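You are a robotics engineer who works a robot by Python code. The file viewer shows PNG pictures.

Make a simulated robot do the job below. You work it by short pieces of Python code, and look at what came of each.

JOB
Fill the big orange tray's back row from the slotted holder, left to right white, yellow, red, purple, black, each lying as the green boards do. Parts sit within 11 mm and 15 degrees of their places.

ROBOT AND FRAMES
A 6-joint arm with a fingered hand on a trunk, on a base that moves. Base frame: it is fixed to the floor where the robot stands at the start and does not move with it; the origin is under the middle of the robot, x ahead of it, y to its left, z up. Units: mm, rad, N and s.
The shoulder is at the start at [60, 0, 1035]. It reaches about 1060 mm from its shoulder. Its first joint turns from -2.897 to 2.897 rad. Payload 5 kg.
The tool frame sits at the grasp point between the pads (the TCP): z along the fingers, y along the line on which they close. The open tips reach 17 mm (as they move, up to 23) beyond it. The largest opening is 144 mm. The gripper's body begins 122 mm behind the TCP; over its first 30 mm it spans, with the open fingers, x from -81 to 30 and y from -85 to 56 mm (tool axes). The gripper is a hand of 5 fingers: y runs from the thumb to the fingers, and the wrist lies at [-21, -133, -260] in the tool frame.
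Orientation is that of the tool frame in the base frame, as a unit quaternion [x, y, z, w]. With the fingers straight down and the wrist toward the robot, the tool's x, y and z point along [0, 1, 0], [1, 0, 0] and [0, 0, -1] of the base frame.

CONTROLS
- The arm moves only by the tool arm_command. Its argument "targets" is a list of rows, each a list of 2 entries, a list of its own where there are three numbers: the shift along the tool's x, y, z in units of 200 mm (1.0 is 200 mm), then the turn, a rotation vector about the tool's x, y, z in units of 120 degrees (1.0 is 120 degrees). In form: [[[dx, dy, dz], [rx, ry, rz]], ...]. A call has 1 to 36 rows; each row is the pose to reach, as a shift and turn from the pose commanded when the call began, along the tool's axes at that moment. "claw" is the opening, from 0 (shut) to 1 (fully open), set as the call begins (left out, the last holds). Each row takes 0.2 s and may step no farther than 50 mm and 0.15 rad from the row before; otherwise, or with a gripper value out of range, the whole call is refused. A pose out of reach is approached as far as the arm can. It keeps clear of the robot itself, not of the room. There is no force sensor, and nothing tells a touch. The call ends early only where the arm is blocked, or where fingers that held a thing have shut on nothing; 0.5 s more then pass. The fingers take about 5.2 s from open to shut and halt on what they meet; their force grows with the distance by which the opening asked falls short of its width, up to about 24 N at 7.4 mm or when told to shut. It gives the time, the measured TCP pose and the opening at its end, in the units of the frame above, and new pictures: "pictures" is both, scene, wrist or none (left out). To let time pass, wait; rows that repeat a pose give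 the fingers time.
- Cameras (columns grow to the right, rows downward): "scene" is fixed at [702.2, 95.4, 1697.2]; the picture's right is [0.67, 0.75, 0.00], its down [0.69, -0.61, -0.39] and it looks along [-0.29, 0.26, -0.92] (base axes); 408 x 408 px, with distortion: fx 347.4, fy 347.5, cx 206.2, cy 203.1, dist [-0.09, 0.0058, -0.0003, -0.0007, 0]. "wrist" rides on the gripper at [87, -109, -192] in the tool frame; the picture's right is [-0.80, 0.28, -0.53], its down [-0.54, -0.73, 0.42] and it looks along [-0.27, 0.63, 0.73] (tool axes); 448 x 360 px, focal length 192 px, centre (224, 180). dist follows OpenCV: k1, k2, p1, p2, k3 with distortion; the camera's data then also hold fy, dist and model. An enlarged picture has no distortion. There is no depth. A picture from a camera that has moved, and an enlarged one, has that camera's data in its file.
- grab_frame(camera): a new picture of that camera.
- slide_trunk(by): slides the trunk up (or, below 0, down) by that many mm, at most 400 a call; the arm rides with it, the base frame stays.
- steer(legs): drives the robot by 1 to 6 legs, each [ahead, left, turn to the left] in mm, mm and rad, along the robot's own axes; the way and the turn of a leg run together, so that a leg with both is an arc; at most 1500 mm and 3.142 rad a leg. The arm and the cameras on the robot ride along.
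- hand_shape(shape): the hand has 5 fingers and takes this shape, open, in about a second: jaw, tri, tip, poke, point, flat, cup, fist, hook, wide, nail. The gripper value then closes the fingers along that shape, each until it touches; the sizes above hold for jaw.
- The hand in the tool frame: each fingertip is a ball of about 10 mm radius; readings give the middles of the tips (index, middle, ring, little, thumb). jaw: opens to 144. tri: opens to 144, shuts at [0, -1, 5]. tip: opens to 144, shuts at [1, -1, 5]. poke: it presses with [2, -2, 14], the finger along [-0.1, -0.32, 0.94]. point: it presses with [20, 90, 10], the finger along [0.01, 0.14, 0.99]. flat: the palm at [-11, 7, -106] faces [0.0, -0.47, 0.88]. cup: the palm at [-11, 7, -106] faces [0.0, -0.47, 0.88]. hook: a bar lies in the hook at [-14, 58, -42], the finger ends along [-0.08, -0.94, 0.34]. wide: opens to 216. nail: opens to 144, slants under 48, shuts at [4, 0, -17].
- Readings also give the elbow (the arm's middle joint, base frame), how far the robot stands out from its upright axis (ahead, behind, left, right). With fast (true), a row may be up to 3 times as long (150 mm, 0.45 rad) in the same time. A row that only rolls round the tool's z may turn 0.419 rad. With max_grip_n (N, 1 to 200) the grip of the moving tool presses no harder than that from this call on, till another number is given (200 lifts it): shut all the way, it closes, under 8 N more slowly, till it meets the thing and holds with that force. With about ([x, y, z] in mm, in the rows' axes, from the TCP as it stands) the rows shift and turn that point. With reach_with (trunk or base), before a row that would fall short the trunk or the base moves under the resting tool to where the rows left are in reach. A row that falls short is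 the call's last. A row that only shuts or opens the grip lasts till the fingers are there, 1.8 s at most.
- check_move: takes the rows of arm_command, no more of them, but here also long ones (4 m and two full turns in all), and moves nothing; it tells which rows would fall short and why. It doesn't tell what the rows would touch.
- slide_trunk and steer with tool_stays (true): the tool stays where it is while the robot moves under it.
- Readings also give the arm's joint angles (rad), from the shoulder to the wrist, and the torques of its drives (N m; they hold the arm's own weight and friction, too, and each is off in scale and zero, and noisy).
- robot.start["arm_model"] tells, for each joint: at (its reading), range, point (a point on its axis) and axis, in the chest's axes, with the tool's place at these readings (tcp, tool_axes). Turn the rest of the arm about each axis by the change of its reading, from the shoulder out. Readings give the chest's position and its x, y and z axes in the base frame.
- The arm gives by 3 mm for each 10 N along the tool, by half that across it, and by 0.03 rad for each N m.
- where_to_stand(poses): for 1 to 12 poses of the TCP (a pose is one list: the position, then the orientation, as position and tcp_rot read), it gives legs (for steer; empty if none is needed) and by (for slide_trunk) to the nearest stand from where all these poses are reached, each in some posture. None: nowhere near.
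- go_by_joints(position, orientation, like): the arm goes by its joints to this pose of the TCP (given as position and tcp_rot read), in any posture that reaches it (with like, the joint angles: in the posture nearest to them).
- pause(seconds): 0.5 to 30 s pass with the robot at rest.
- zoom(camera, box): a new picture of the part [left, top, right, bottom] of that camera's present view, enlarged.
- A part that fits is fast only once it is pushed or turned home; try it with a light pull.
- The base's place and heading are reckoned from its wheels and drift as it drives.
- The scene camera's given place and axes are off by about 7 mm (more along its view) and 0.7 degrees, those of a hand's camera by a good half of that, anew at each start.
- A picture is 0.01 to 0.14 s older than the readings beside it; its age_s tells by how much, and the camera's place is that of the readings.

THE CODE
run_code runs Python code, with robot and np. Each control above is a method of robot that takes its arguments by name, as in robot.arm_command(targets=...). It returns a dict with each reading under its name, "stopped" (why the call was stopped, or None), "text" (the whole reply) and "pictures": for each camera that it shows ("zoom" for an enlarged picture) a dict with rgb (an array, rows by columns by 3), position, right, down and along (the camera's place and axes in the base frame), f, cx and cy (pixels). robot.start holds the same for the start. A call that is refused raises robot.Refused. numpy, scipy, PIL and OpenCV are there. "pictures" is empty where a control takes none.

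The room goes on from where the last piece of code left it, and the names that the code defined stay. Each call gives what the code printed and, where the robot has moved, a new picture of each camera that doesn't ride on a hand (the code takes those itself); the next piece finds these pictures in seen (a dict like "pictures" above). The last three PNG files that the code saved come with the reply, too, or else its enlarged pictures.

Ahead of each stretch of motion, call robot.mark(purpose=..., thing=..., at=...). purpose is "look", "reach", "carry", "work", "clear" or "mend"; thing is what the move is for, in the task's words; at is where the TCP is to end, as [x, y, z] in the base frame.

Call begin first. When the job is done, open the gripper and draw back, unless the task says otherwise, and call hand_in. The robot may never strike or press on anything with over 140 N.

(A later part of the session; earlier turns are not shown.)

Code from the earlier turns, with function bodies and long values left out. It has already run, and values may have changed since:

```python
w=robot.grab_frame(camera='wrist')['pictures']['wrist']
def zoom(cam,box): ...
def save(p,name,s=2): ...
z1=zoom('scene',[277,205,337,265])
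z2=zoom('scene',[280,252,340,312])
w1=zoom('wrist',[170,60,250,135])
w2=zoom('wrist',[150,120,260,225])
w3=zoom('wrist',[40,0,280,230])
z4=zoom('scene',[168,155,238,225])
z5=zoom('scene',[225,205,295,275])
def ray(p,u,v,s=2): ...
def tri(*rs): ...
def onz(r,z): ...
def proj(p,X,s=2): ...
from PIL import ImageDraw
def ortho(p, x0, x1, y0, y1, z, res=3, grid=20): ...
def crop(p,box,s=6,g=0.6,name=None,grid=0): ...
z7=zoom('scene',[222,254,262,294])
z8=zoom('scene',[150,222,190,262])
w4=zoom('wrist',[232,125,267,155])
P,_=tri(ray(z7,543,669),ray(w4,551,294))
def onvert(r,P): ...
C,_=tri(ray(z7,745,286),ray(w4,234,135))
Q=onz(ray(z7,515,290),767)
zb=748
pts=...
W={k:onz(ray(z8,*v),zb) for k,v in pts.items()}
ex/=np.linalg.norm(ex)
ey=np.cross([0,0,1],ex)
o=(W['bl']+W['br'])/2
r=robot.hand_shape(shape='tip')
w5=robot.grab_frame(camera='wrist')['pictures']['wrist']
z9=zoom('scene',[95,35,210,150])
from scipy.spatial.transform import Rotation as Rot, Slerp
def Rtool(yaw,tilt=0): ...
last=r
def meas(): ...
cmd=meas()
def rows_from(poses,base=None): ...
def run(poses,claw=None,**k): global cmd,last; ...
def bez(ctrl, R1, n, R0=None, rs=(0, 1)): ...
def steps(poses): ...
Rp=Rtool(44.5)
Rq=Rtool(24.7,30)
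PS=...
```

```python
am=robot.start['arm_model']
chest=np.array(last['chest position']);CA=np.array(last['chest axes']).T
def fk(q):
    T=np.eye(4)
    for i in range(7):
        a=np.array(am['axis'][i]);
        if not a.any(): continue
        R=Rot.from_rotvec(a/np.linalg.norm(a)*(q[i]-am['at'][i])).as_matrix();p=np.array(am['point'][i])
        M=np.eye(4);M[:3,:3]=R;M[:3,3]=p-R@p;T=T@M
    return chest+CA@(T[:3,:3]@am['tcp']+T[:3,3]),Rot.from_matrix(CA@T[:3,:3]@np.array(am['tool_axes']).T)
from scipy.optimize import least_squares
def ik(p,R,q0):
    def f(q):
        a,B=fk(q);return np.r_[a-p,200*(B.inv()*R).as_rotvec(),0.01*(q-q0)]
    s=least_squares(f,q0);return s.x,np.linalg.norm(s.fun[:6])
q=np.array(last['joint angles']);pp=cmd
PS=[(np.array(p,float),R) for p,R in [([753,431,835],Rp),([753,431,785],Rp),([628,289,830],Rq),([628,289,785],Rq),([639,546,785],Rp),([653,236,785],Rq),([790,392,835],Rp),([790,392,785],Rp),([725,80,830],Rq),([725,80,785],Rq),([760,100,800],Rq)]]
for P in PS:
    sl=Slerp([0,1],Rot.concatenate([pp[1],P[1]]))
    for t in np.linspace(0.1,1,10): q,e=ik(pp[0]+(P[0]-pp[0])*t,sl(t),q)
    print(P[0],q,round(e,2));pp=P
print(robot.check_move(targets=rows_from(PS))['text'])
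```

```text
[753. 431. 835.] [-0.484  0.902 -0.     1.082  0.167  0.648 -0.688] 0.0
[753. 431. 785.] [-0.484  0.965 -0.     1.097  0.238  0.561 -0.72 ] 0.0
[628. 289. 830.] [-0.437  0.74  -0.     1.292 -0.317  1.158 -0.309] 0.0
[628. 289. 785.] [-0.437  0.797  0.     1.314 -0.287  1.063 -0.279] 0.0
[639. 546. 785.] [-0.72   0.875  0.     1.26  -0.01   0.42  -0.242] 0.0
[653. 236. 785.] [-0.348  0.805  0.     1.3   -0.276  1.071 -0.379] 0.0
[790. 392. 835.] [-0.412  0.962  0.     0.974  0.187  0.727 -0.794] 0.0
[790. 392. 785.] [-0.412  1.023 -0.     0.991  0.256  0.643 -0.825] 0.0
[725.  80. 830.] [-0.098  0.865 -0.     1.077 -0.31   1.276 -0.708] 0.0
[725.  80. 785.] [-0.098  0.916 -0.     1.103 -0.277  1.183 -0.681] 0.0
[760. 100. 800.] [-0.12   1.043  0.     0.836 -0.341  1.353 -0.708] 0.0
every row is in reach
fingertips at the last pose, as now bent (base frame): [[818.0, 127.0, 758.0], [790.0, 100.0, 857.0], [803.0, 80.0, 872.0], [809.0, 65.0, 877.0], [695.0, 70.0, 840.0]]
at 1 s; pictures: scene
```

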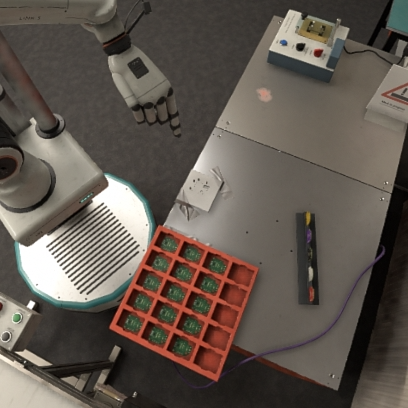

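```python
robot.mark(purpose='reach',thing='white board',at=[753,431,785])
P=bez([[600,420,950],[753,431,890],[753,431,830]],Rp,20);print(steps(P))
run(P,claw=0.2);print(last['text'])
w6=robot.grab_frame(camera='wrist')['pictures']['wrist']; save(w6,'a.png')
w7=zoom('wrist',[160,180,285,280]);save(w7,'b.png')
z10=zoom('scene',[270,230,360,320]);save(z10,'c.png')
st6=last
```

```text
(np.float64(44.476218219600725), 0.05826783465763949)
t 6.2 pos [754.3 432.6 832.8] err [1.3 1.6 2.8] rot err [ 0.04  0.11 -0.07] open 32.8 stopped None tips [8.7, 23.9, 6.8] [0.5, -26.7, 3.6]
time: 6.2
position: [754.3, 432.6, 832.8]
tcp_rot: [0.386, 0.922, 0.0, -0.001]
opening: 32.8
shape: tip
fingertips: [[8.7, 23.9, 6.8], [-19.9, -5.2, -66.9], [-35.5, -10.2, -79.2], [-52.3, -12.1, -87.8], [0.5, -26.7, 3.6]]
joint angles: [-0.483, 0.897, 0.0, 1.089, 0.176, 0.646, -0.696]
joint torques: [0.29, -41.31, 0.18, -17.08, 0.58, -1.42, -0.02]
elbow: [326.9, 139.0, 1224.3]
joints allow a turn about the tool's z of: [0.175, -0.698]
trunk travel left (down, up): [-444.0, 146.0]
robot x, y, heading: [2.2, -0.1, 0.005]
stands out: [839.0, 319.0, 493.0, 319.0]
chest position: [1.0, 1.9, 1034.1]
chest axes: [[1.0, 0.0, -0.0016], [0.0, 1.0, -0.0015], [0.0016, 0.0015, 1.0]]
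at 6 s; pictures: scene, a.png, b.png, c.png
```

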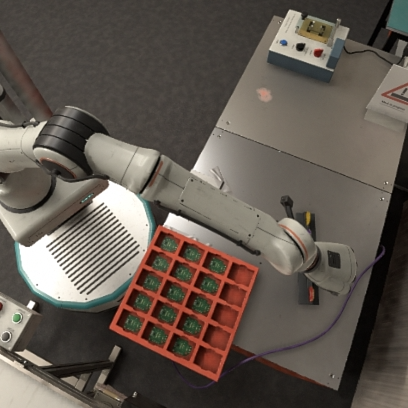

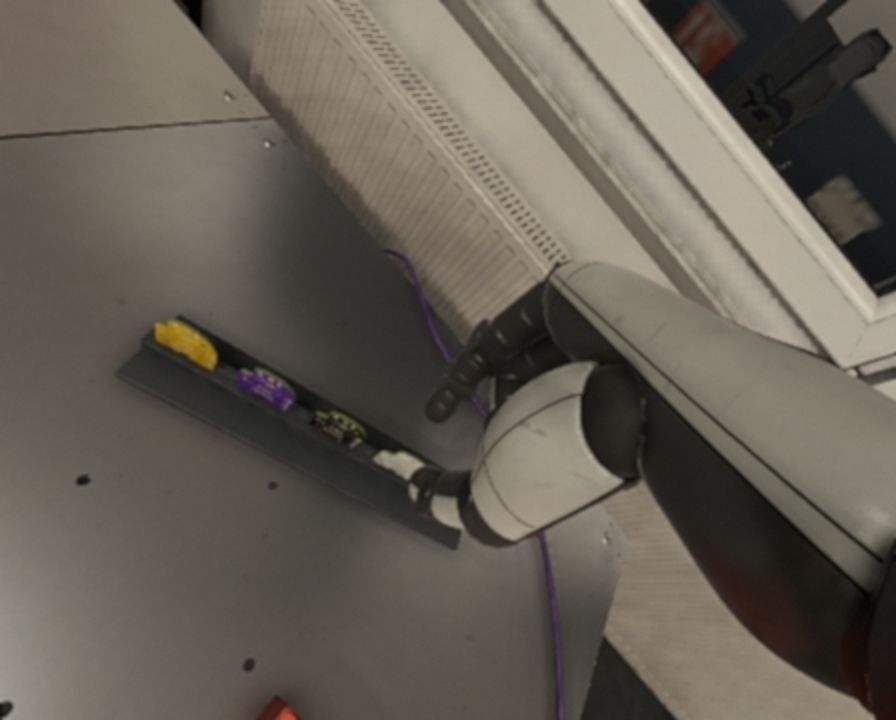

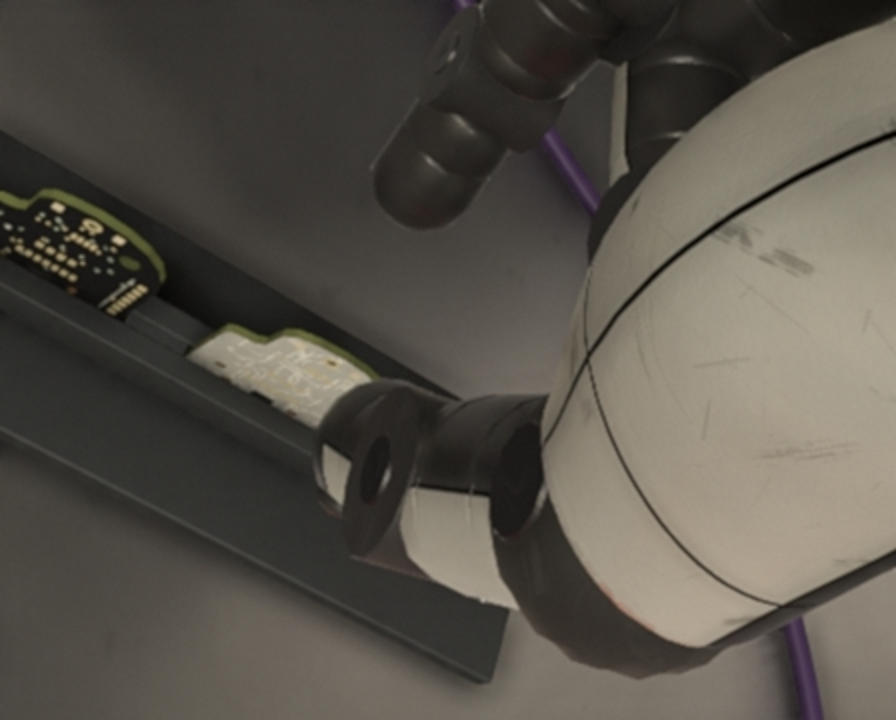

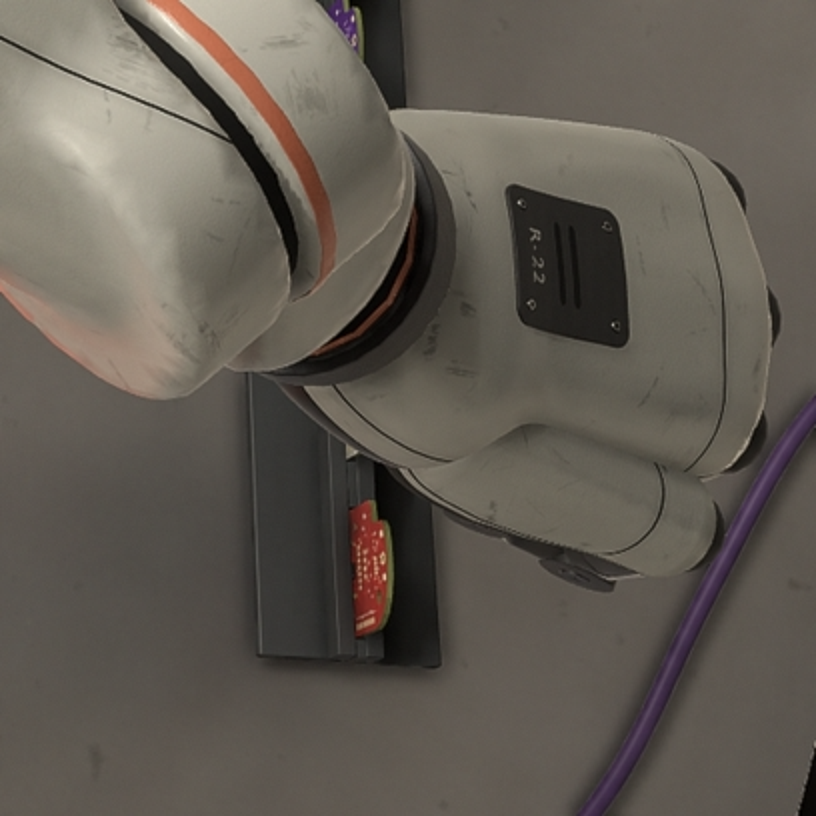

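```python
w8=zoom('wrist',[50,140,160,228]);w9=zoom('wrist',[20,220,195,360]);w10=zoom('wrist',[90,25,170,89])
save(w8,'a.png');save(w9,'b.png');save(w10,'c.png')
for z in (w6,w7,w8,w9): print({k:v for k,v in z.items() if k!='rgb'})
p,R=meas()
print(proj(w7,p+R.apply(last['fingertips'])))
```

```text
{'position': array([ 615.6,  418.1, 1025.1]), 'right': array([ 0.762, -0.369,  0.532]), 'down': array([-0.137, -0.895, -0.425]), 'along': array([ 0.633,  0.251, -0.732]), 'f': 192.5, 'cx': 224.0, 'cy': 180.0, 'age_s': 0.015}
{'position': array([ 615.6,  418.1, 1025.1]), 'right': array([ 0.762, -0.369,  0.532]), 'down': array([-0.137, -0.895, -0.425]), 'along': array([ 0.633,  0.251, -0.732]), 'f': 690.0, 'cx': 229.4, 'cy': 0.8, 'age_s': 0.015}
{'position': array([ 615.6,  418.1, 1025.1]), 'right': array([ 0.762, -0.369,  0.532]), 'down': array([-0.137, -0.895, -0.425]), 'along': array([ 0.633,  0.251, -0.732]), 'f': 784.1, 'cx': 708.7, 'cy': 163.7, 'age_s': 0.015}
{'position': array([ 615.6,  418.1, 1025.1]), 'right': array([ 0.762, -0.369,  0.532]), 'down': array([-0.137, -0.895, -0.425]), 'along': array([ 0.633,  0.251, -0.732]), 'f': 492.9, 'cx': 522.2, 'cy': -100.8, 'age_s': 0.015}
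[[ 426.792  170.756]
 [ 816.714  269.152]
 [ 969.48   334.52 ]
 [1116.168  394.301]
 [ 383.555  447.264]]
at 6 s; pictures: a.png, b.png, c.png
```

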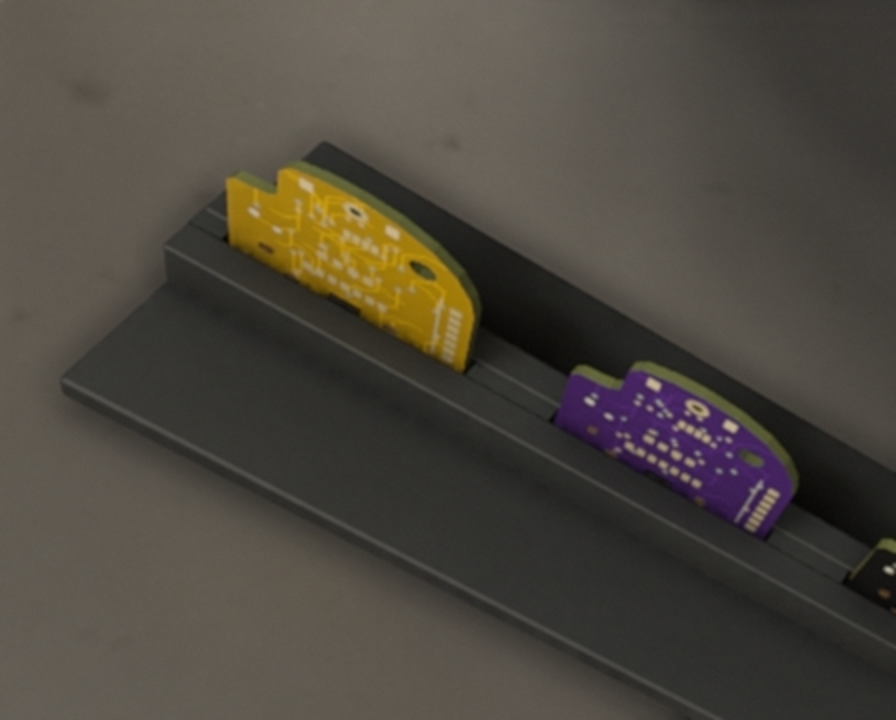

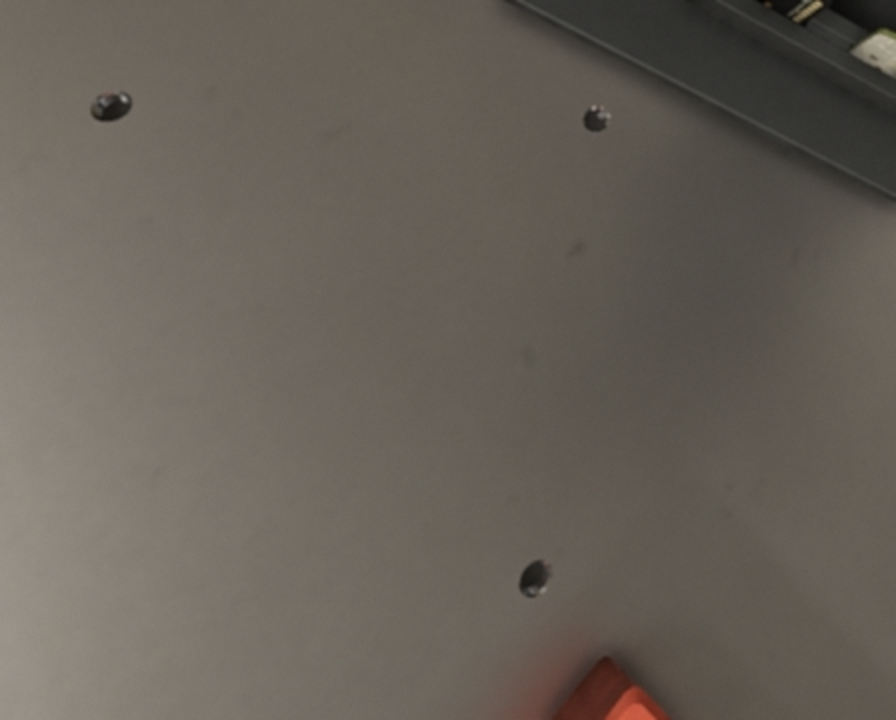

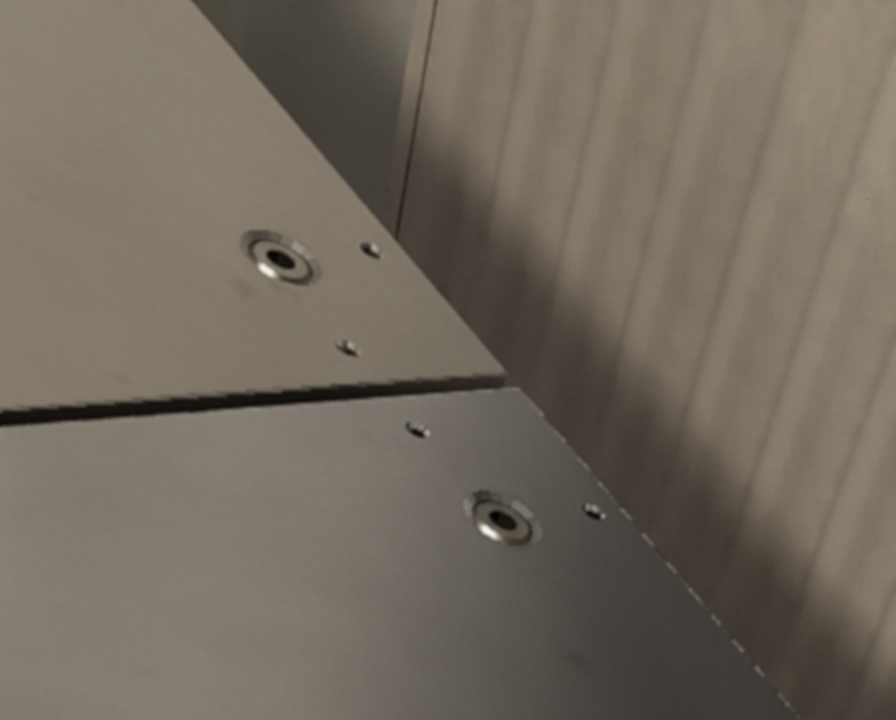

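```python
z11=zoom('scene',[355,165,408,218]);z12=zoom('scene',[305,345,365,405]);w11=zoom('wrist',[275,245,335,293])
save(z11,'a.png');save(z12,'b.png');save(w11,'c.png')
```

```text
at 6 s; pictures: a.png, b.png, c.png
```

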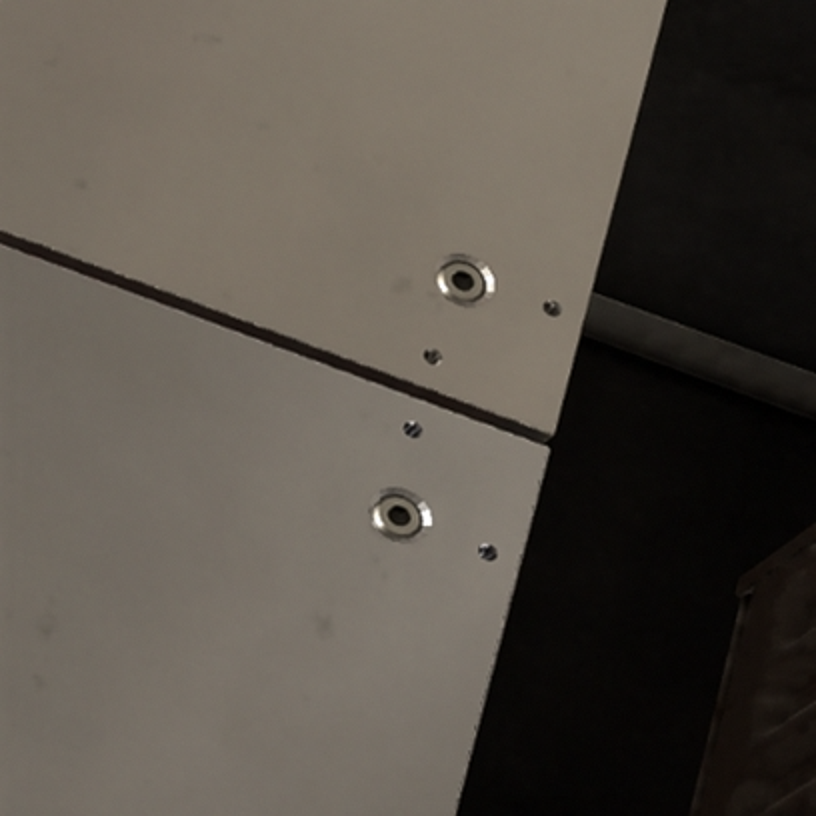

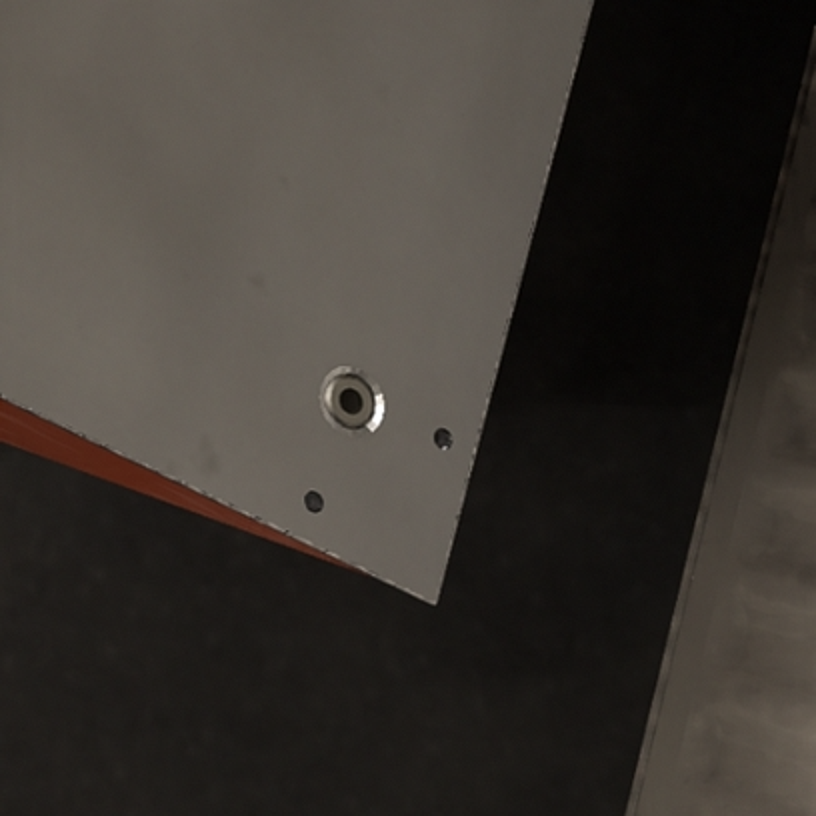

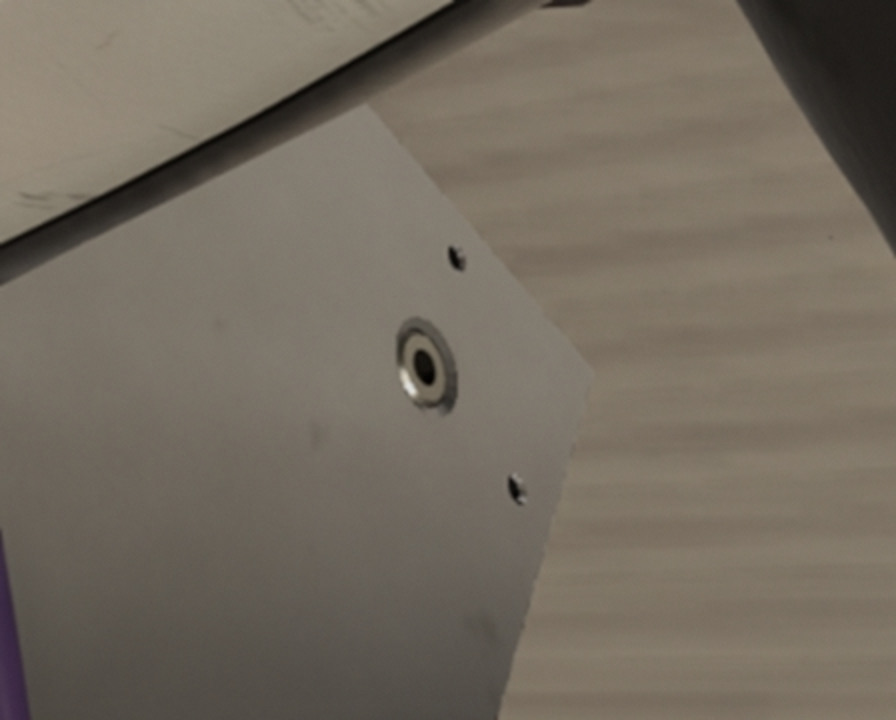

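```python
OBS=[]
def ob(view,p,**k):
    for n,uv in k.items(): OBS.append((view,p,n,uv))
ob('S',z5,tA=(771,533),tB=(601.5,186.5),tC=(411.5,672),tD=(252.5,316.5))
ob('S',z11,tE=(551,308),tF=(432,356),tG=(412,429),tH=(487,551),tK=(401,514),tL=(465,279))
ob('S',z12,tI=(443,438),tJ=(313,501))
ob('S',z1,yel=(434,151),pur=(448,390),blk=(462,641),yelH=(429,205),purH=(442,447),blkH=(457,703),hL=(256,110),rL=(365,96),hLb=(504,123))
ob('S',z2,red=(443,547),wht=(428,275),whtH=(423,333),hR=(254,693),rR=(378,694))
ob('S',z7,trayC=(745,286),p1fr=(543,669),p1fl=(656,350))
ob('S',z4,f1=(399,327),f2=(451,408),f3=(351,437),f4=(401,448))
ob('W0',w1,tA=(473,498),tB=(300,571),tC=(643,704),yel=(271,263),pur=(410,292),blk=(533,317),red=(748,360),yelH=(293,283),whtH=(657,355),hL=(177,421),hR=(748,495))
ob('W0',w2,tD=(511,158),tC=(621,91),f1=(345,469),f2=(385,423),f3=(428,480),f4=(422,448))
ob('W0',w3,tK=(381,117),tL=(318,80))
ob('W0',w4,trayC=(234,135),p1fr=(551,294),p1fl=(313,207))
ob('W1',w9,tA=(596.5,118),tB=(111,106),tC=(535,578),trayC=(637,692))
ob('W1',w10,tE=(371,249),tF=(347,347),tG=(418,429),tH=(594,511),tK=(502,517),tL=(280,257))
ob('W1',w11,tI=(457,258),tJ=(517,489))
ob('W1',w8,yel=(355,212),pur=(697,409),yelH=(423,270),purH=(752,458),hL=(63,381),rL=(166,245),hLb=(324,143))
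ob('W1',w7,blk=(91,227),blkH=(130,263),wht=(332,364),hR=(488,680))
def campose(p,d,e=None):
    M=np.stack([p['right'],p['down'],p['along']],1);U,_,V=np.linalg.svd(M);M=U@V
    o=p['position']+M@d[:3];M=M@Rot.from_rotvec(d[3:6]).as_matrix()
    if e is not None:
        o=o+e[:3];M=Rot.from_rotvec(e[3:]).as_matrix()@M
    return dict(p,position=o,right=M[:,0],down=M[:,1],along=M[:,2],f=p['f']*(1+d[6]))
KNOWN=[]
def bundle(fs=0.004):
    global dS,dW,PT,EV,zT
    names=sorted({o[2] for o in OBS});views=sorted({o[0] for o in OBS}-{'S'})
    names=[n for n in names if len({o[0] for o in OBS if o[2]==n})>1]
    X0=np.array([tri(*[ray(o[1],*o[3]) for o in OBS if o[2]==n])[0] for n in names])
    nv=len(views)
    def un(x): return x[:7],x[7:14],x[14],dict(zip(views,x[15:15+6*nv].reshape(-1,6))),dict(zip(names,x[15+6*nv:].reshape(-1,3)))
    def f(x,show=False):
        a,b,zt_,E,X=un(x);res=[a/np.r_[[5,5,8],[.008]*3,fs],b/np.r_[[3]*3,[.005]*3,fs]]
        for v in views: res.append(E[v]/np.r_[[.4]*3,[.0012]*3])
        cc={}
        for v,p,n,uv in OBS:
            if n not in X: continue
            if id(p) not in cc: cc[id(p)]=campose(p,a) if v=='S' else campose(p,b,E[v])
            e=proj(cc[id(p)],X[n])[0]-uv;res.append(e/(4 if n in('trayC','hL','hR','rL','hLb','p1fr','p1fl') else 1.2))
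            if show and np.abs(e).max()>2: print(v,n,e)
        for v,p,P_,uv,sg in KNOWN:
            c=campose(p,a) if v=='S' else campose(p,b)
            e=proj(c,P_)[0]-uv;res.append(e/sg)
            if show: print('known',e)
        res.append(np.array([(X[n][2]-zt_)/.3 for n in names if n[0]=='t' and len(n)==2]))
        return np.concatenate(res)
    x0=np.r_[np.zeros(14),737,np.zeros(6*nv),X0.ravel()]
    s=least_squares(f,x0,x_scale='jac');f(s.x,True)
    sd=np.sqrt(np.diag(np.linalg.inv(s.jac.T@s.jac)))
    dS,dW,zT,EV,PT=un(s.x);SD=un(sd)
    print('cost',s.cost,'dS',dS,'dW',dW,'+-',SD[1],'zT',zT,SD[2]);print(EV)
    for n in names: print(n,PT[n].round(1),SD[4][n].round(1))
bundle()
print(proj(campose(w7,dW),p+R.apply(last['fingertips'])))
```

```text
S hR [ 3.406 -0.977]
S trayC [1.055 2.298]
W0 hL [-1.8   -3.225]
W0 hR [0.924 2.501]
W0 tK [ 0.852 -2.197]
W1 trayC [-3.925  0.883]
W1 hR [-0.538  2.163]
cost 15.092743254007445 dS [ 3.906  0.549 -2.013 -0.001  0.     0.    -0.001] dW [-0.643  0.75  -0.65  -0.    -0.     0.002 -0.   ] +- [2.365 2.381 2.414 0.002 0.002 0.002 0.002] zT 734.0406682657715 3.085159530663794
{'W0': array([ 0.004, -0.006,  0.026,  0.   , -0.   , -0.001]), 'W1': array([-0.025, -0.01 , -0.029, -0.   , -0.   ,  0.001])}
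blk [719.2 470.1 782.4] [2.2 2.2 3.1]
blkH [727.4 462.7 775.4] [2.2 2.2 3.1]
f1 [349.7 399.7 746.6] [2.2 2.3 3.1]
f2 [376.3 394.2 746.8] [2.2 2.4 3.1]
f3 [365.1 369.5 746.5] [2.3 2.4 3.1]
f4 [376.1 377.1 746.5] [2.3 2.4 3.1]
hL [607.3 546.3 737.2] [1.9 2.1 3.4]
hLb [646.7 586.1 736.3] [2.  3.8 6.6]
hR [793.3 356.7 738.1] [2.7 2.6 3.4]
p1fl [649.2 323.2 763.9] [2.4 2.6 3.1]
p1fr [669.3 282.2 764.1] [2.6 2.7 3.1]
pur [681.4 508.6 782.4] [2.  2.1 3.1]
purH [688.8 500.8 777.3] [2.1 2.1 3.2]
rL [622.3 562.4 748. ] [1.9 4.7 9. ]
red [795.  392.7 783.3] [2.5 2.5 3.1]
tA [677.7 451.4 734.2] [2.2 2.2 3.1]
tB [586.5 486.2 734.1] [2.  2.1 3.1]
tC [642.7 360.2 734. ] [2.4 2.5 3.1]
tD [551.7 395.  734. ] [2.2 2.3 3.1]
tE [747.7 848.3 734.1] [1.8 1.9 3.1]
tF [737.5 819.6 734.1] [1.8 1.9 3.1]
tG [745.4 802.  734.1] [1.8 1.9 3.1]
tH [773.5 790.5 734.1] [1.9 1.9 3.1]
tI [993.4 296.2 734. ] [3.2 3.  3.1]
tJ [983.1 267.5 734. ] [3.2 3.1 3.1]
tK [755.7 784.1 733.9] [1.9 1.9 3.1]
tL [730.9 840.  733.9] [1.8 1.9 3.1]
trayC [651.5 338.5 763.7] [2.4 2.5 3.1]
wht [757.1 431.2 783.2] [2.3 2.3 3.1]
whtH [764.7 424.  776.7] [2.4 2.4 3.1]
yel [643.6 547.4 782. ] [1.9 2.  3.1]
yelH [650.9 539.7 776.7] [1.9 2.  3.1]
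[[ 431.373  165.907]
 [ 821.318  261.536]
 [ 973.815  326.048]
 [1120.146  385.18 ]
 [ 389.39   440.911]]
at 6 s; pictures: none, as the robot has not moved
```

```python
def over(pic,d,pts,rad,name,box=None,s=2,g=0.6,up=1):
    c=campose(pic,d);im=crop(pic,[0,0,pic['rgb'].shape[1],pic['rgb'].shape[0]],s*up,g);dr=ImageDraw.Draw(im)
    for X in pts:
        u,v=proj(c,X,s*up)[0];rr=rad/np.linalg.norm(X-c['position'])*c['f']*s*up
        n=(X-c['position']);n/=np.linalg.norm(n);a=np.cross(n,[0,0,1.]);a/=np.linalg.norm(a);b=np.cross(n,a)
        t=np.linspace(0,2*np.pi,40);Q=proj(c,X+rad*(np.cos(t)[:,None]*a+np.sin(t)[:,None]*b),s*up)
        dr.line([tuple(q) for q in Q],fill=(0,255,0));dr.ellipse([u-1,v-1,u+1,v+1],fill=(0,255,0))
    if box: im=im.crop([b*up for b in box])
    im.save(name)
def tips(st): return np.array(st['position'])+Rot.from_quat(st['tcp_rot']).apply(st['fingertips'])
w12=zoom('wrist',[185,185,265,260])
over(w12,dW,tips(last)[[0,4]],9,'a.png')
over(w2,dW,tips(robot.start),9,'b.png',[560,250,896,540],up=3)
over(w,dW,tips(robot.start),9,'c.png',[330,500,500,640],up=5)
```

```text
at 6 s; pictures: a.png, b.png, c.png
```

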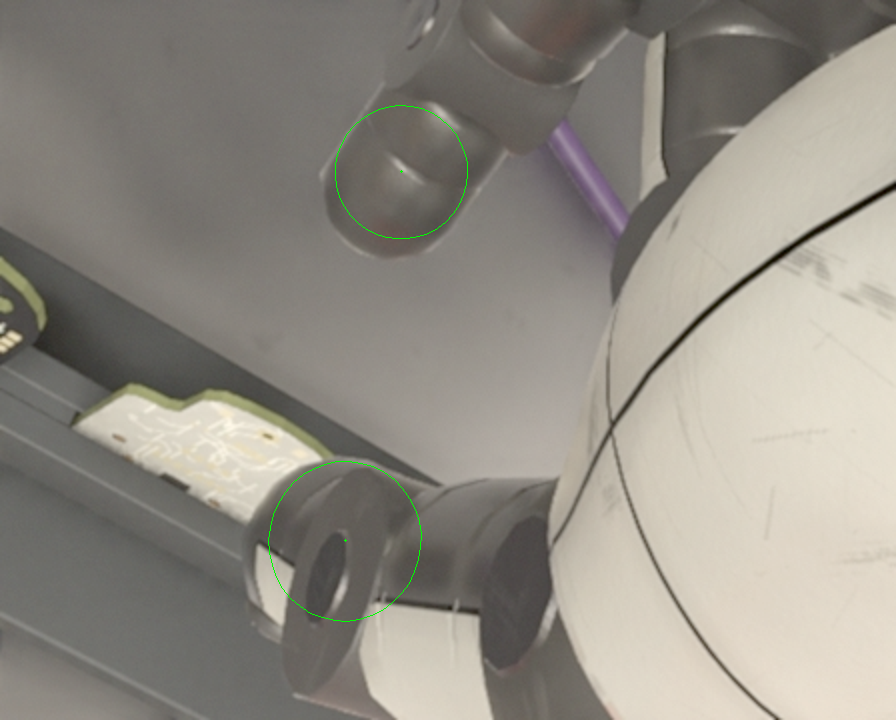

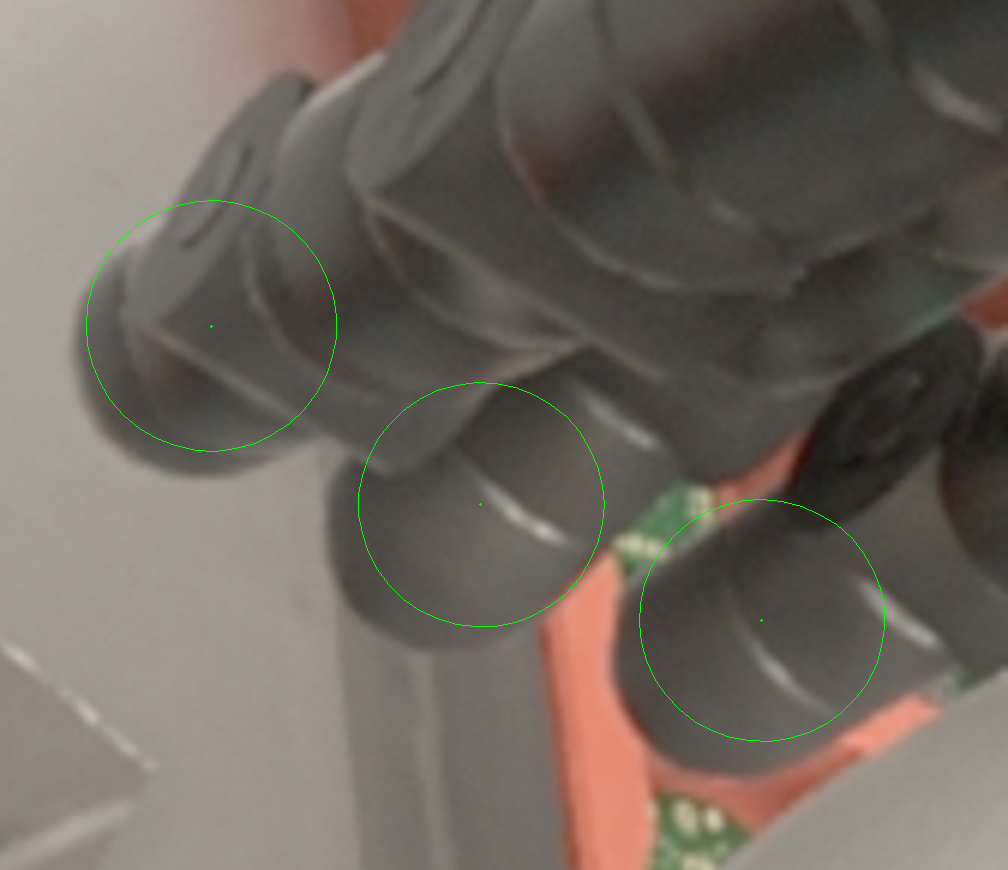

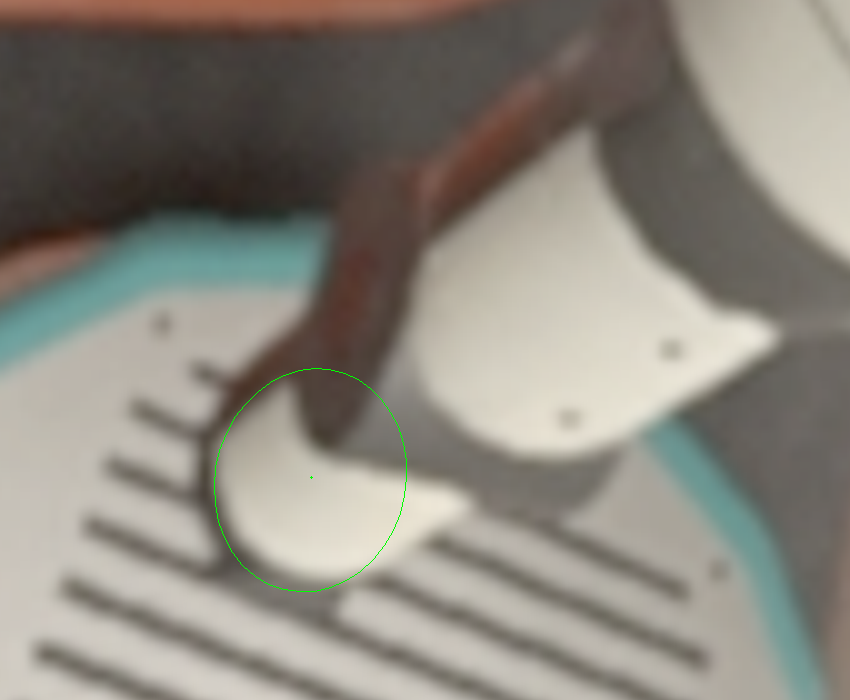

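```python
T0=tips(robot.start);T1=tips(st6)
KNOWN[:]=[('W1',w12,T1[0],(391,190),6),('W1',w12,T1[4],(330,549),10),('W0',w2,T0[0],(625.7,367.3),4),('W0',w2,T0[1],(710,426.7),4),('W0',w2,T0[2],(805,468.3),4)]
bundle()
p,R=meas()
for n in ['yel','pur','blk','wht','red']: print(n,R.inv().apply(PT[n]-p))
```

```text
S hR [ 3.41  -0.983]
S trayC [1.113 2.295]
W0 hL [-1.795 -3.208]
W0 hR [0.885 2.501]
W0 tK [ 0.808 -2.209]
W1 trayC [-3.897  0.98 ]
W1 hR [-0.519  2.179]
known [-0.713 -3.697]
known [2.28  5.603]
known [-2.76  1.18]
known [2.633 0.981]
known [ 0.8   -2.274]
cost 16.7455946746395 dS [ 5.106 -0.268 -3.569 -0.001  0.    -0.001 -0.001] dW [ 1.002 -1.136 -1.836  0.001 -0.001  0.001 -0.   ] +- [0.608 0.728 1.809 0.002 0.002 0.002 0.002] zT 736.8626527931224 1.6927879218584874
{'W0': array([ 0.002,  0.004,  0.   ,  0.001,  0.   , -0.001]), 'W1': array([-0.025, -0.027, -0.009, -0.   , -0.   ,  0.001])}
blk [719.8 471.  785.2] [1.4 0.6 1.7]
blkH [728.  463.6 778.2] [1.5 0.7 1.8]
f1 [350.8 400.1 749.4] [1.5 0.9 1.9]
f2 [377.4 394.7 749.5] [1.5 0.9 1.8]
f3 [366.2 370.  749.2] [1.6 0.9 1.8]
f4 [377.2 377.6 749.2] [1.5 0.9 1.8]
hL [608.  547.  740.1] [1.3 1.  2.3]
hLb [647.3 586.9 739.1] [1.4 3.3 6. ]
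hR [794.  357.8 741. ] [1.9 0.9 2.2]
p1fl [650.1 324.2 766.7] [1.7 0.7 1.8]
p1fr [670.2 283.2 767. ] [1.7 0.8 1.8]
pur [682.  509.4 785.2] [1.4 0.6 1.7]
purH [689.4 501.6 780.1] [1.4 0.7 1.9]
rL [622.9 563.1 750.8] [1.3 4.4 8.6]
red [795.7 393.8 786.1] [1.6 0.7 1.8]
tA [678.4 452.3 737. ] [1.5 0.6 1.7]
tB [587.2 486.9 736.9] [1.4 0.6 1.7]
tC [643.6 361.1 736.9] [1.6 0.6 1.7]
tD [552.6 395.8 736.8] [1.5 0.7 1.7]
tE [747.9 849.1 736.9] [1.3 1.4 1.7]
tF [737.7 820.3 736.9] [1.3 1.3 1.7]
tG [745.6 802.8 736.9] [1.3 1.3 1.7]
tH [773.7 791.3 737. ] [1.3 1.3 1.7]
tI [994.  297.6 736.9] [2.1 1.1 1.7]
tJ [983.8 268.9 736.8] [2.1 1.1 1.7]
tK [756.  784.9 736.7] [1.3 1.2 1.7]
tL [731.1 840.7 736.7] [1.3 1.4 1.7]
trayC [652.4 339.4 766.5] [1.6 0.7 1.8]
wht [757.7 432.2 786. ] [1.5 0.7 1.7]
whtH [765.3 425.  779.5] [1.6 0.7 1.8]
yel [644.2 548.1 784.8] [1.3 0.7 1.7]
yelH [651.5 540.4 779.5] [1.3 0.7 1.7]
yel [159.511   2.636  48.245]
pur [105.344   2.466  47.783]
blk [51.473  2.434 47.65 ]
wht [-2.762  2.222 46.806]
red [-56.78    2.261  46.62 ]
at 6 s; pictures: none, as the robot has not moved
```

```python
cmd=meas()
nH=np.array([np.cos(np.radians(44.5)),np.sin(np.radians(44.5)),0]);lH=np.array([-nH[1],nH[0],0]);UP=np.array([0,0,1.])
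H3={n:PT[n].copy() for n in ['yel','pur','blk','wht','red']}
for n in H3: H3[n][2]=785.4
pin=np.array([2.5,-1,5.])
def grasp(n): return H3[n]+1.3*nH-1*lH-4*UP-Rp.apply(pin)
G=grasp('wht');print(G)
robot.mark(purpose='reach',thing='white board',at=G.round().tolist())
run(bez([G+25*UP,G],Rp,6),claw=0.085)
print(last['fingertips'])
w13=zoom('wrist',[185,180,265,255]);over(w13,dW,tips(last)[[0,4]],9,'a.png');st13=last
```

```text
[761.828 431.343 786.4  ]
t 7.8 pos [762.  431.1 783.5] err [ 0.2 -0.2 -2.9] rot err [ 0.04  0.11 -0.07] open 15.3 stopped None tips [5.8, 12.5, 4.4] [0.5, -10.9, 3.4]
[[5.8, 12.5, 4.4], [-16.2, -6.5, -72.8], [-36.2, -8.7, -83.9], [-51.7, -10.0, -92.8], [0.5, -10.9, 3.4]]
at 8 s; pictures: scene, a.png
```

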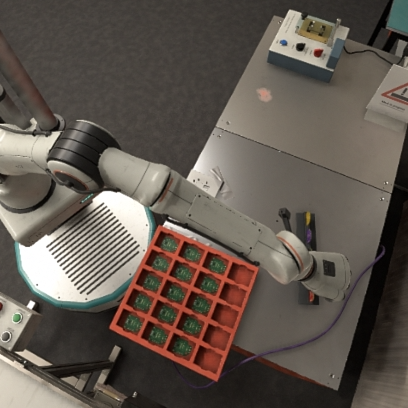

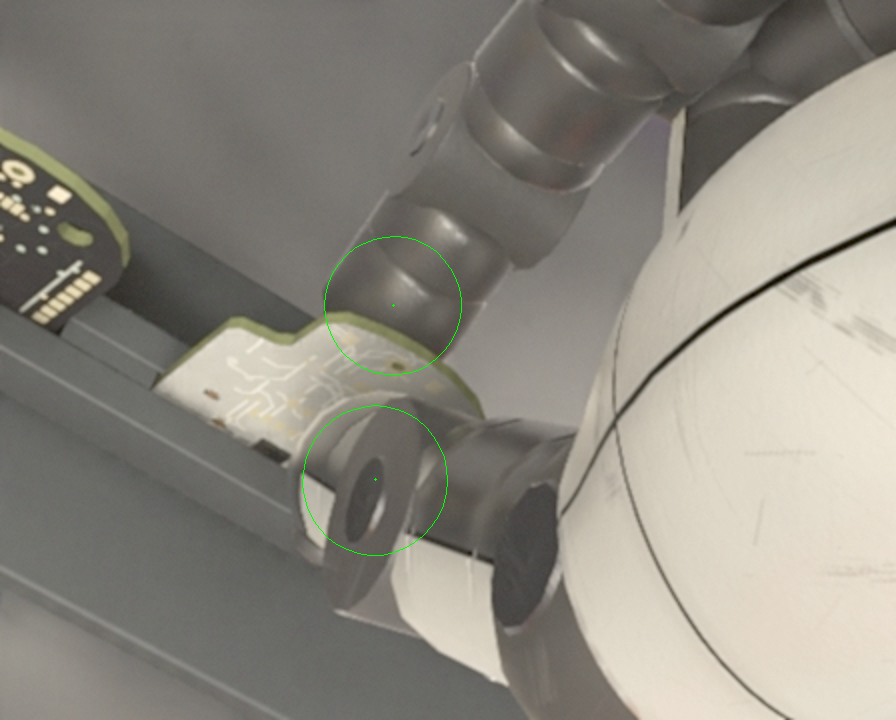

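```python
w14=zoom('wrist',[185,180,265,255])
print(w13['position'],w14['position']);p,R=meas();print(R.inv().apply(w14['position']-p), Rot.from_quat(st6['tcp_rot']).inv().apply(w7['position']-st6['position']), Rot.from_quat(robot.start['tcp_rot']).inv().apply(w1['position']-robot.start['position']))
c=campose(w14,dW)
print(proj(c,np.array([PT['wht'],PT['blk'],PT['blkH']])),'seen (397,367),(17,172),(75,234)')
print(R.inv().apply(H3['wht']-p))
print(last['text'])
w15=robot.grab_frame(camera='wrist')['pictures']['wrist']; save(w15,'a.png');over(w14,dW,tips(last)[[0,4]],9,'b.png')
```

```text
[623.4 416.5 976.1] [623.4 416.5 976.1]
[  87.214 -109.138 -192.355] [  87.355 -109.139 -192.055] [  87.129 -107.971 -191.871]
[[398.862 394.691]
 [ 23.898 170.366]
 [ 82.659 234.001]] seen (397,367),(17,172),(75,234)
[ 3.8   -2.249 -1.891]
time: 7.8
position: [762.0, 431.1, 783.5]
tcp_rot: [0.386, 0.922, 0.0, -0.001]
opening: 15.3
shape: tip
fingertips: [[5.8, 12.5, 4.4], [-16.2, -6.5, -72.8], [-36.2, -8.7, -83.9], [-51.7, -10.0, -92.8], [0.5, -10.9, 3.4]]
joint angles: [-0.475, 0.979, 0.0, 1.066, 0.236, 0.585, -0.733]
joint torques: [-0.54, -43.1, 0.06, -17.0, 0.83, -1.66, -0.03]
elbow: [341.2, 141.9, 1198.8]
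joints allow a turn about the tool's z of: [0.0, -0.524]
trunk travel left (down, up): [-444.0, 146.0]
robot x, y, heading: [2.2, -0.1, 0.005]
stands out: [847.0, 319.0, 490.0, 319.0]
chest position: [1.0, 1.8, 1034.1]
chest axes: [[1.0, -0.0001, -0.0016], [0.0001, 1.0, -0.0015], [0.0016, 0.0015, 1.0]]
at 8 s; pictures: a.png, b.png
```

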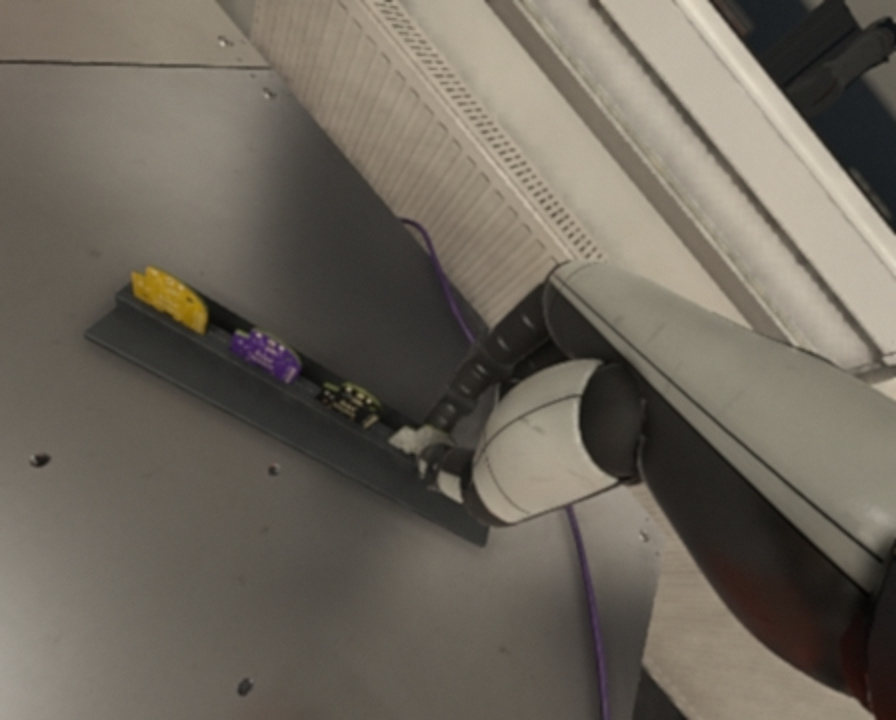

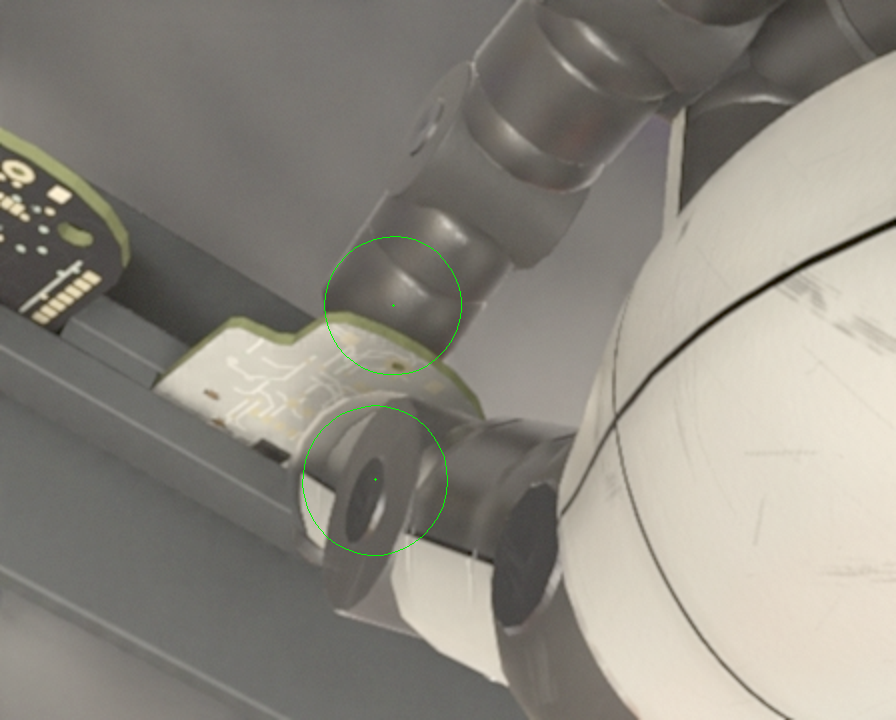

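```python
cmd=meas()
robot.mark(purpose='reach',thing='white board',at=(cmd[0]-2*nH).round().tolist())
run([(cmd[0]-1*nH,cmd[1]),(cmd[0]-2*nH,cmd[1]),(cmd[0]-2*nH,cmd[1])],claw=0,max_grip_n=10)
print(last['fingertips'])
w13=zoom('wrist',[185,180,265,255]);over(w13,dW,tips(last)[[0,4]],9,'a.png');st13=last
c=campose(w13,dW)
print(proj(c,np.array([PT['wht'],PT['blk'],PT['blkH']])))
```

```text
t 8.8 pos [758.3 430.1 783.7] err [-2.3  0.4  0.2] rot err [0. 0. 0.] open 13.1 stopped None tips [2.1, 10.0, 2.8] [0.4, -8.3, 2.7]
[[2.1, 10.0, 2.8], [-12.0, -2.9, -83.7], [-34.6, -5.7, -92.6], [-53.4, -8.0, -99.9], [0.4, -8.3, 2.7]]
[[410.308 394.629]
 [ 37.363 170.639]
 [ 95.336 234.231]]
at 9 s; pictures: scene, a.png
```

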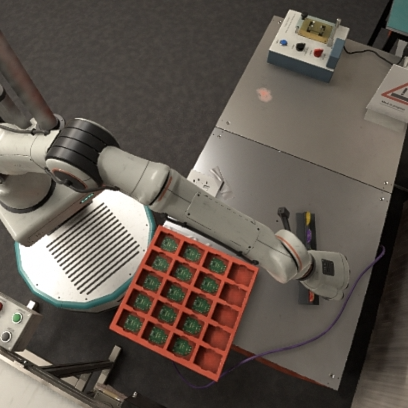

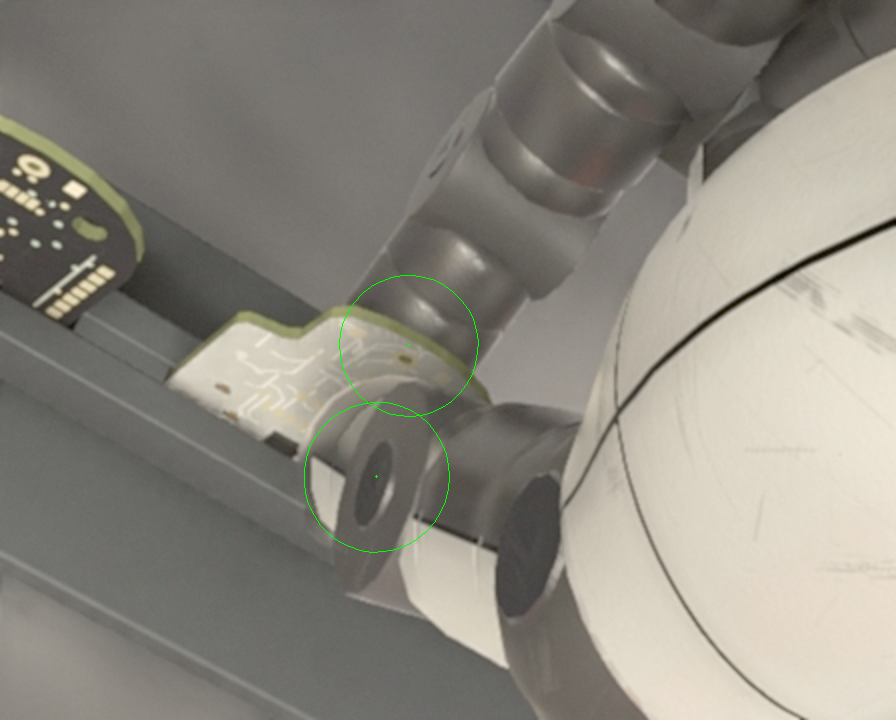

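```python
def onplane(r,P,n):
    o,d=r;return o+d*((P-o)@n)/(d@n)
c12=campose(w12,dW);c13=campose(w13,dW);c14=campose(w14,dW)
F12=[(125,393),(177,410),(267,436),(119,438),(206,401)]
F14=[(230,329),(290,346),(397,367),(211,394),(330,322)]
F13=[(239,323),(298,339),(404,358),(222,387),(337,316)]
X=np.array([onplane(ray(c12,*f),PT['wht'],nH) for f in F12])
print(np.c_[-(X-PT['wht'])@lH,(X-PT['wht'])[:,2]+42.4])
print('14',np.array(F14)-proj(c14,X)); print('13',np.array(F13)-proj(c13,X))
w16=zoom('wrist',[200,200,245,236]);save(crop(w16,[0,0,448,360],1,0.7).__array__(),'a.png')
w17=zoom('wrist',[40,125,160,221]);save(w17,'b.png')
print(proj(campose(w17,dW),np.array([PT[k] for k in ('yel','pur','yelH','purH','hL')])))
print(last['text'])
```

```text
[[-19.325  30.8  ]
 [-12.064  34.633]
 [ -0.173  42.213]
 [-12.909  15.212]
 [-10.911  42.208]]
14 [[  1.217 -15.905]
 [ -0.129 -18.607]
 [  0.026 -27.418]
 [ -5.426  -8.076]
 [  3.2   -30.032]]
13 [[ -1.483 -22.002]
 [ -3.72  -25.648]
 [ -4.419 -36.358]
 [ -5.374 -15.229]
 [ -1.622 -36.028]]
Traceback (most recent call last):
  File "code20", line 10, in <module>
    w16=zoom('wrist',[200,200,245,236]);save(crop(w16,[0,0,448,360],1,0.7).__array__(),'a.png')
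                                             ^^^^^^^^^^^^^^^^^^^^^^^^^^^^^^^^^^^^^^^
AttributeError: 'Image' object has no attribute '__array__'
at 9 s; pictures: 047_zoom.png
```

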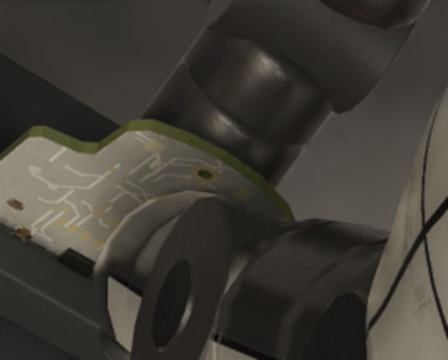

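```python
gw=(meas(),w13)
cmd=meas();p0=cmd[0].copy()
robot.mark(purpose='carry',thing='white board',at=[632,290,785])
run([(p0-a*nH+h*UP,cmd[1]) for a,h in [(1.5,1),(3,5),(3,12),(3,20),(3,30),(3,38)]])
print(last['fingertips'])
w18=zoom('wrist',[185,180,265,255]);over(w18,dW,tips(last)[[0,4]],9,'a.png');st18=last
w17=zoom('wrist',[40,125,180,237]);save(w17,'b.png')
print(proj(campose(w17,dW),np.array([PT[k] for k in ('yel','pur','yelH','purH','hL')])))
```

```text
t 10.3 pos [756.6 425.5 823.8] err [ 0.4 -2.5  2.1] rot err [0. 0. 0.] open 12.9 stopped None tips [2.1, 10.0, 2.8] [-1.2, -8.4, 2.1]
[[2.1, 10.0, 2.8], [-12.0, -2.9, -83.7], [-34.6, -5.7, -92.6], [-53.4, -8.0, -99.9], [-1.2, -8.4, 2.1]]
[[325.968 201.517]
 [603.532 363.802]
 [381.182 250.159]
 [648.37  405.157]
 [ 90.234 341.087]]
at 10 s; pictures: scene, a.png, b.png
```

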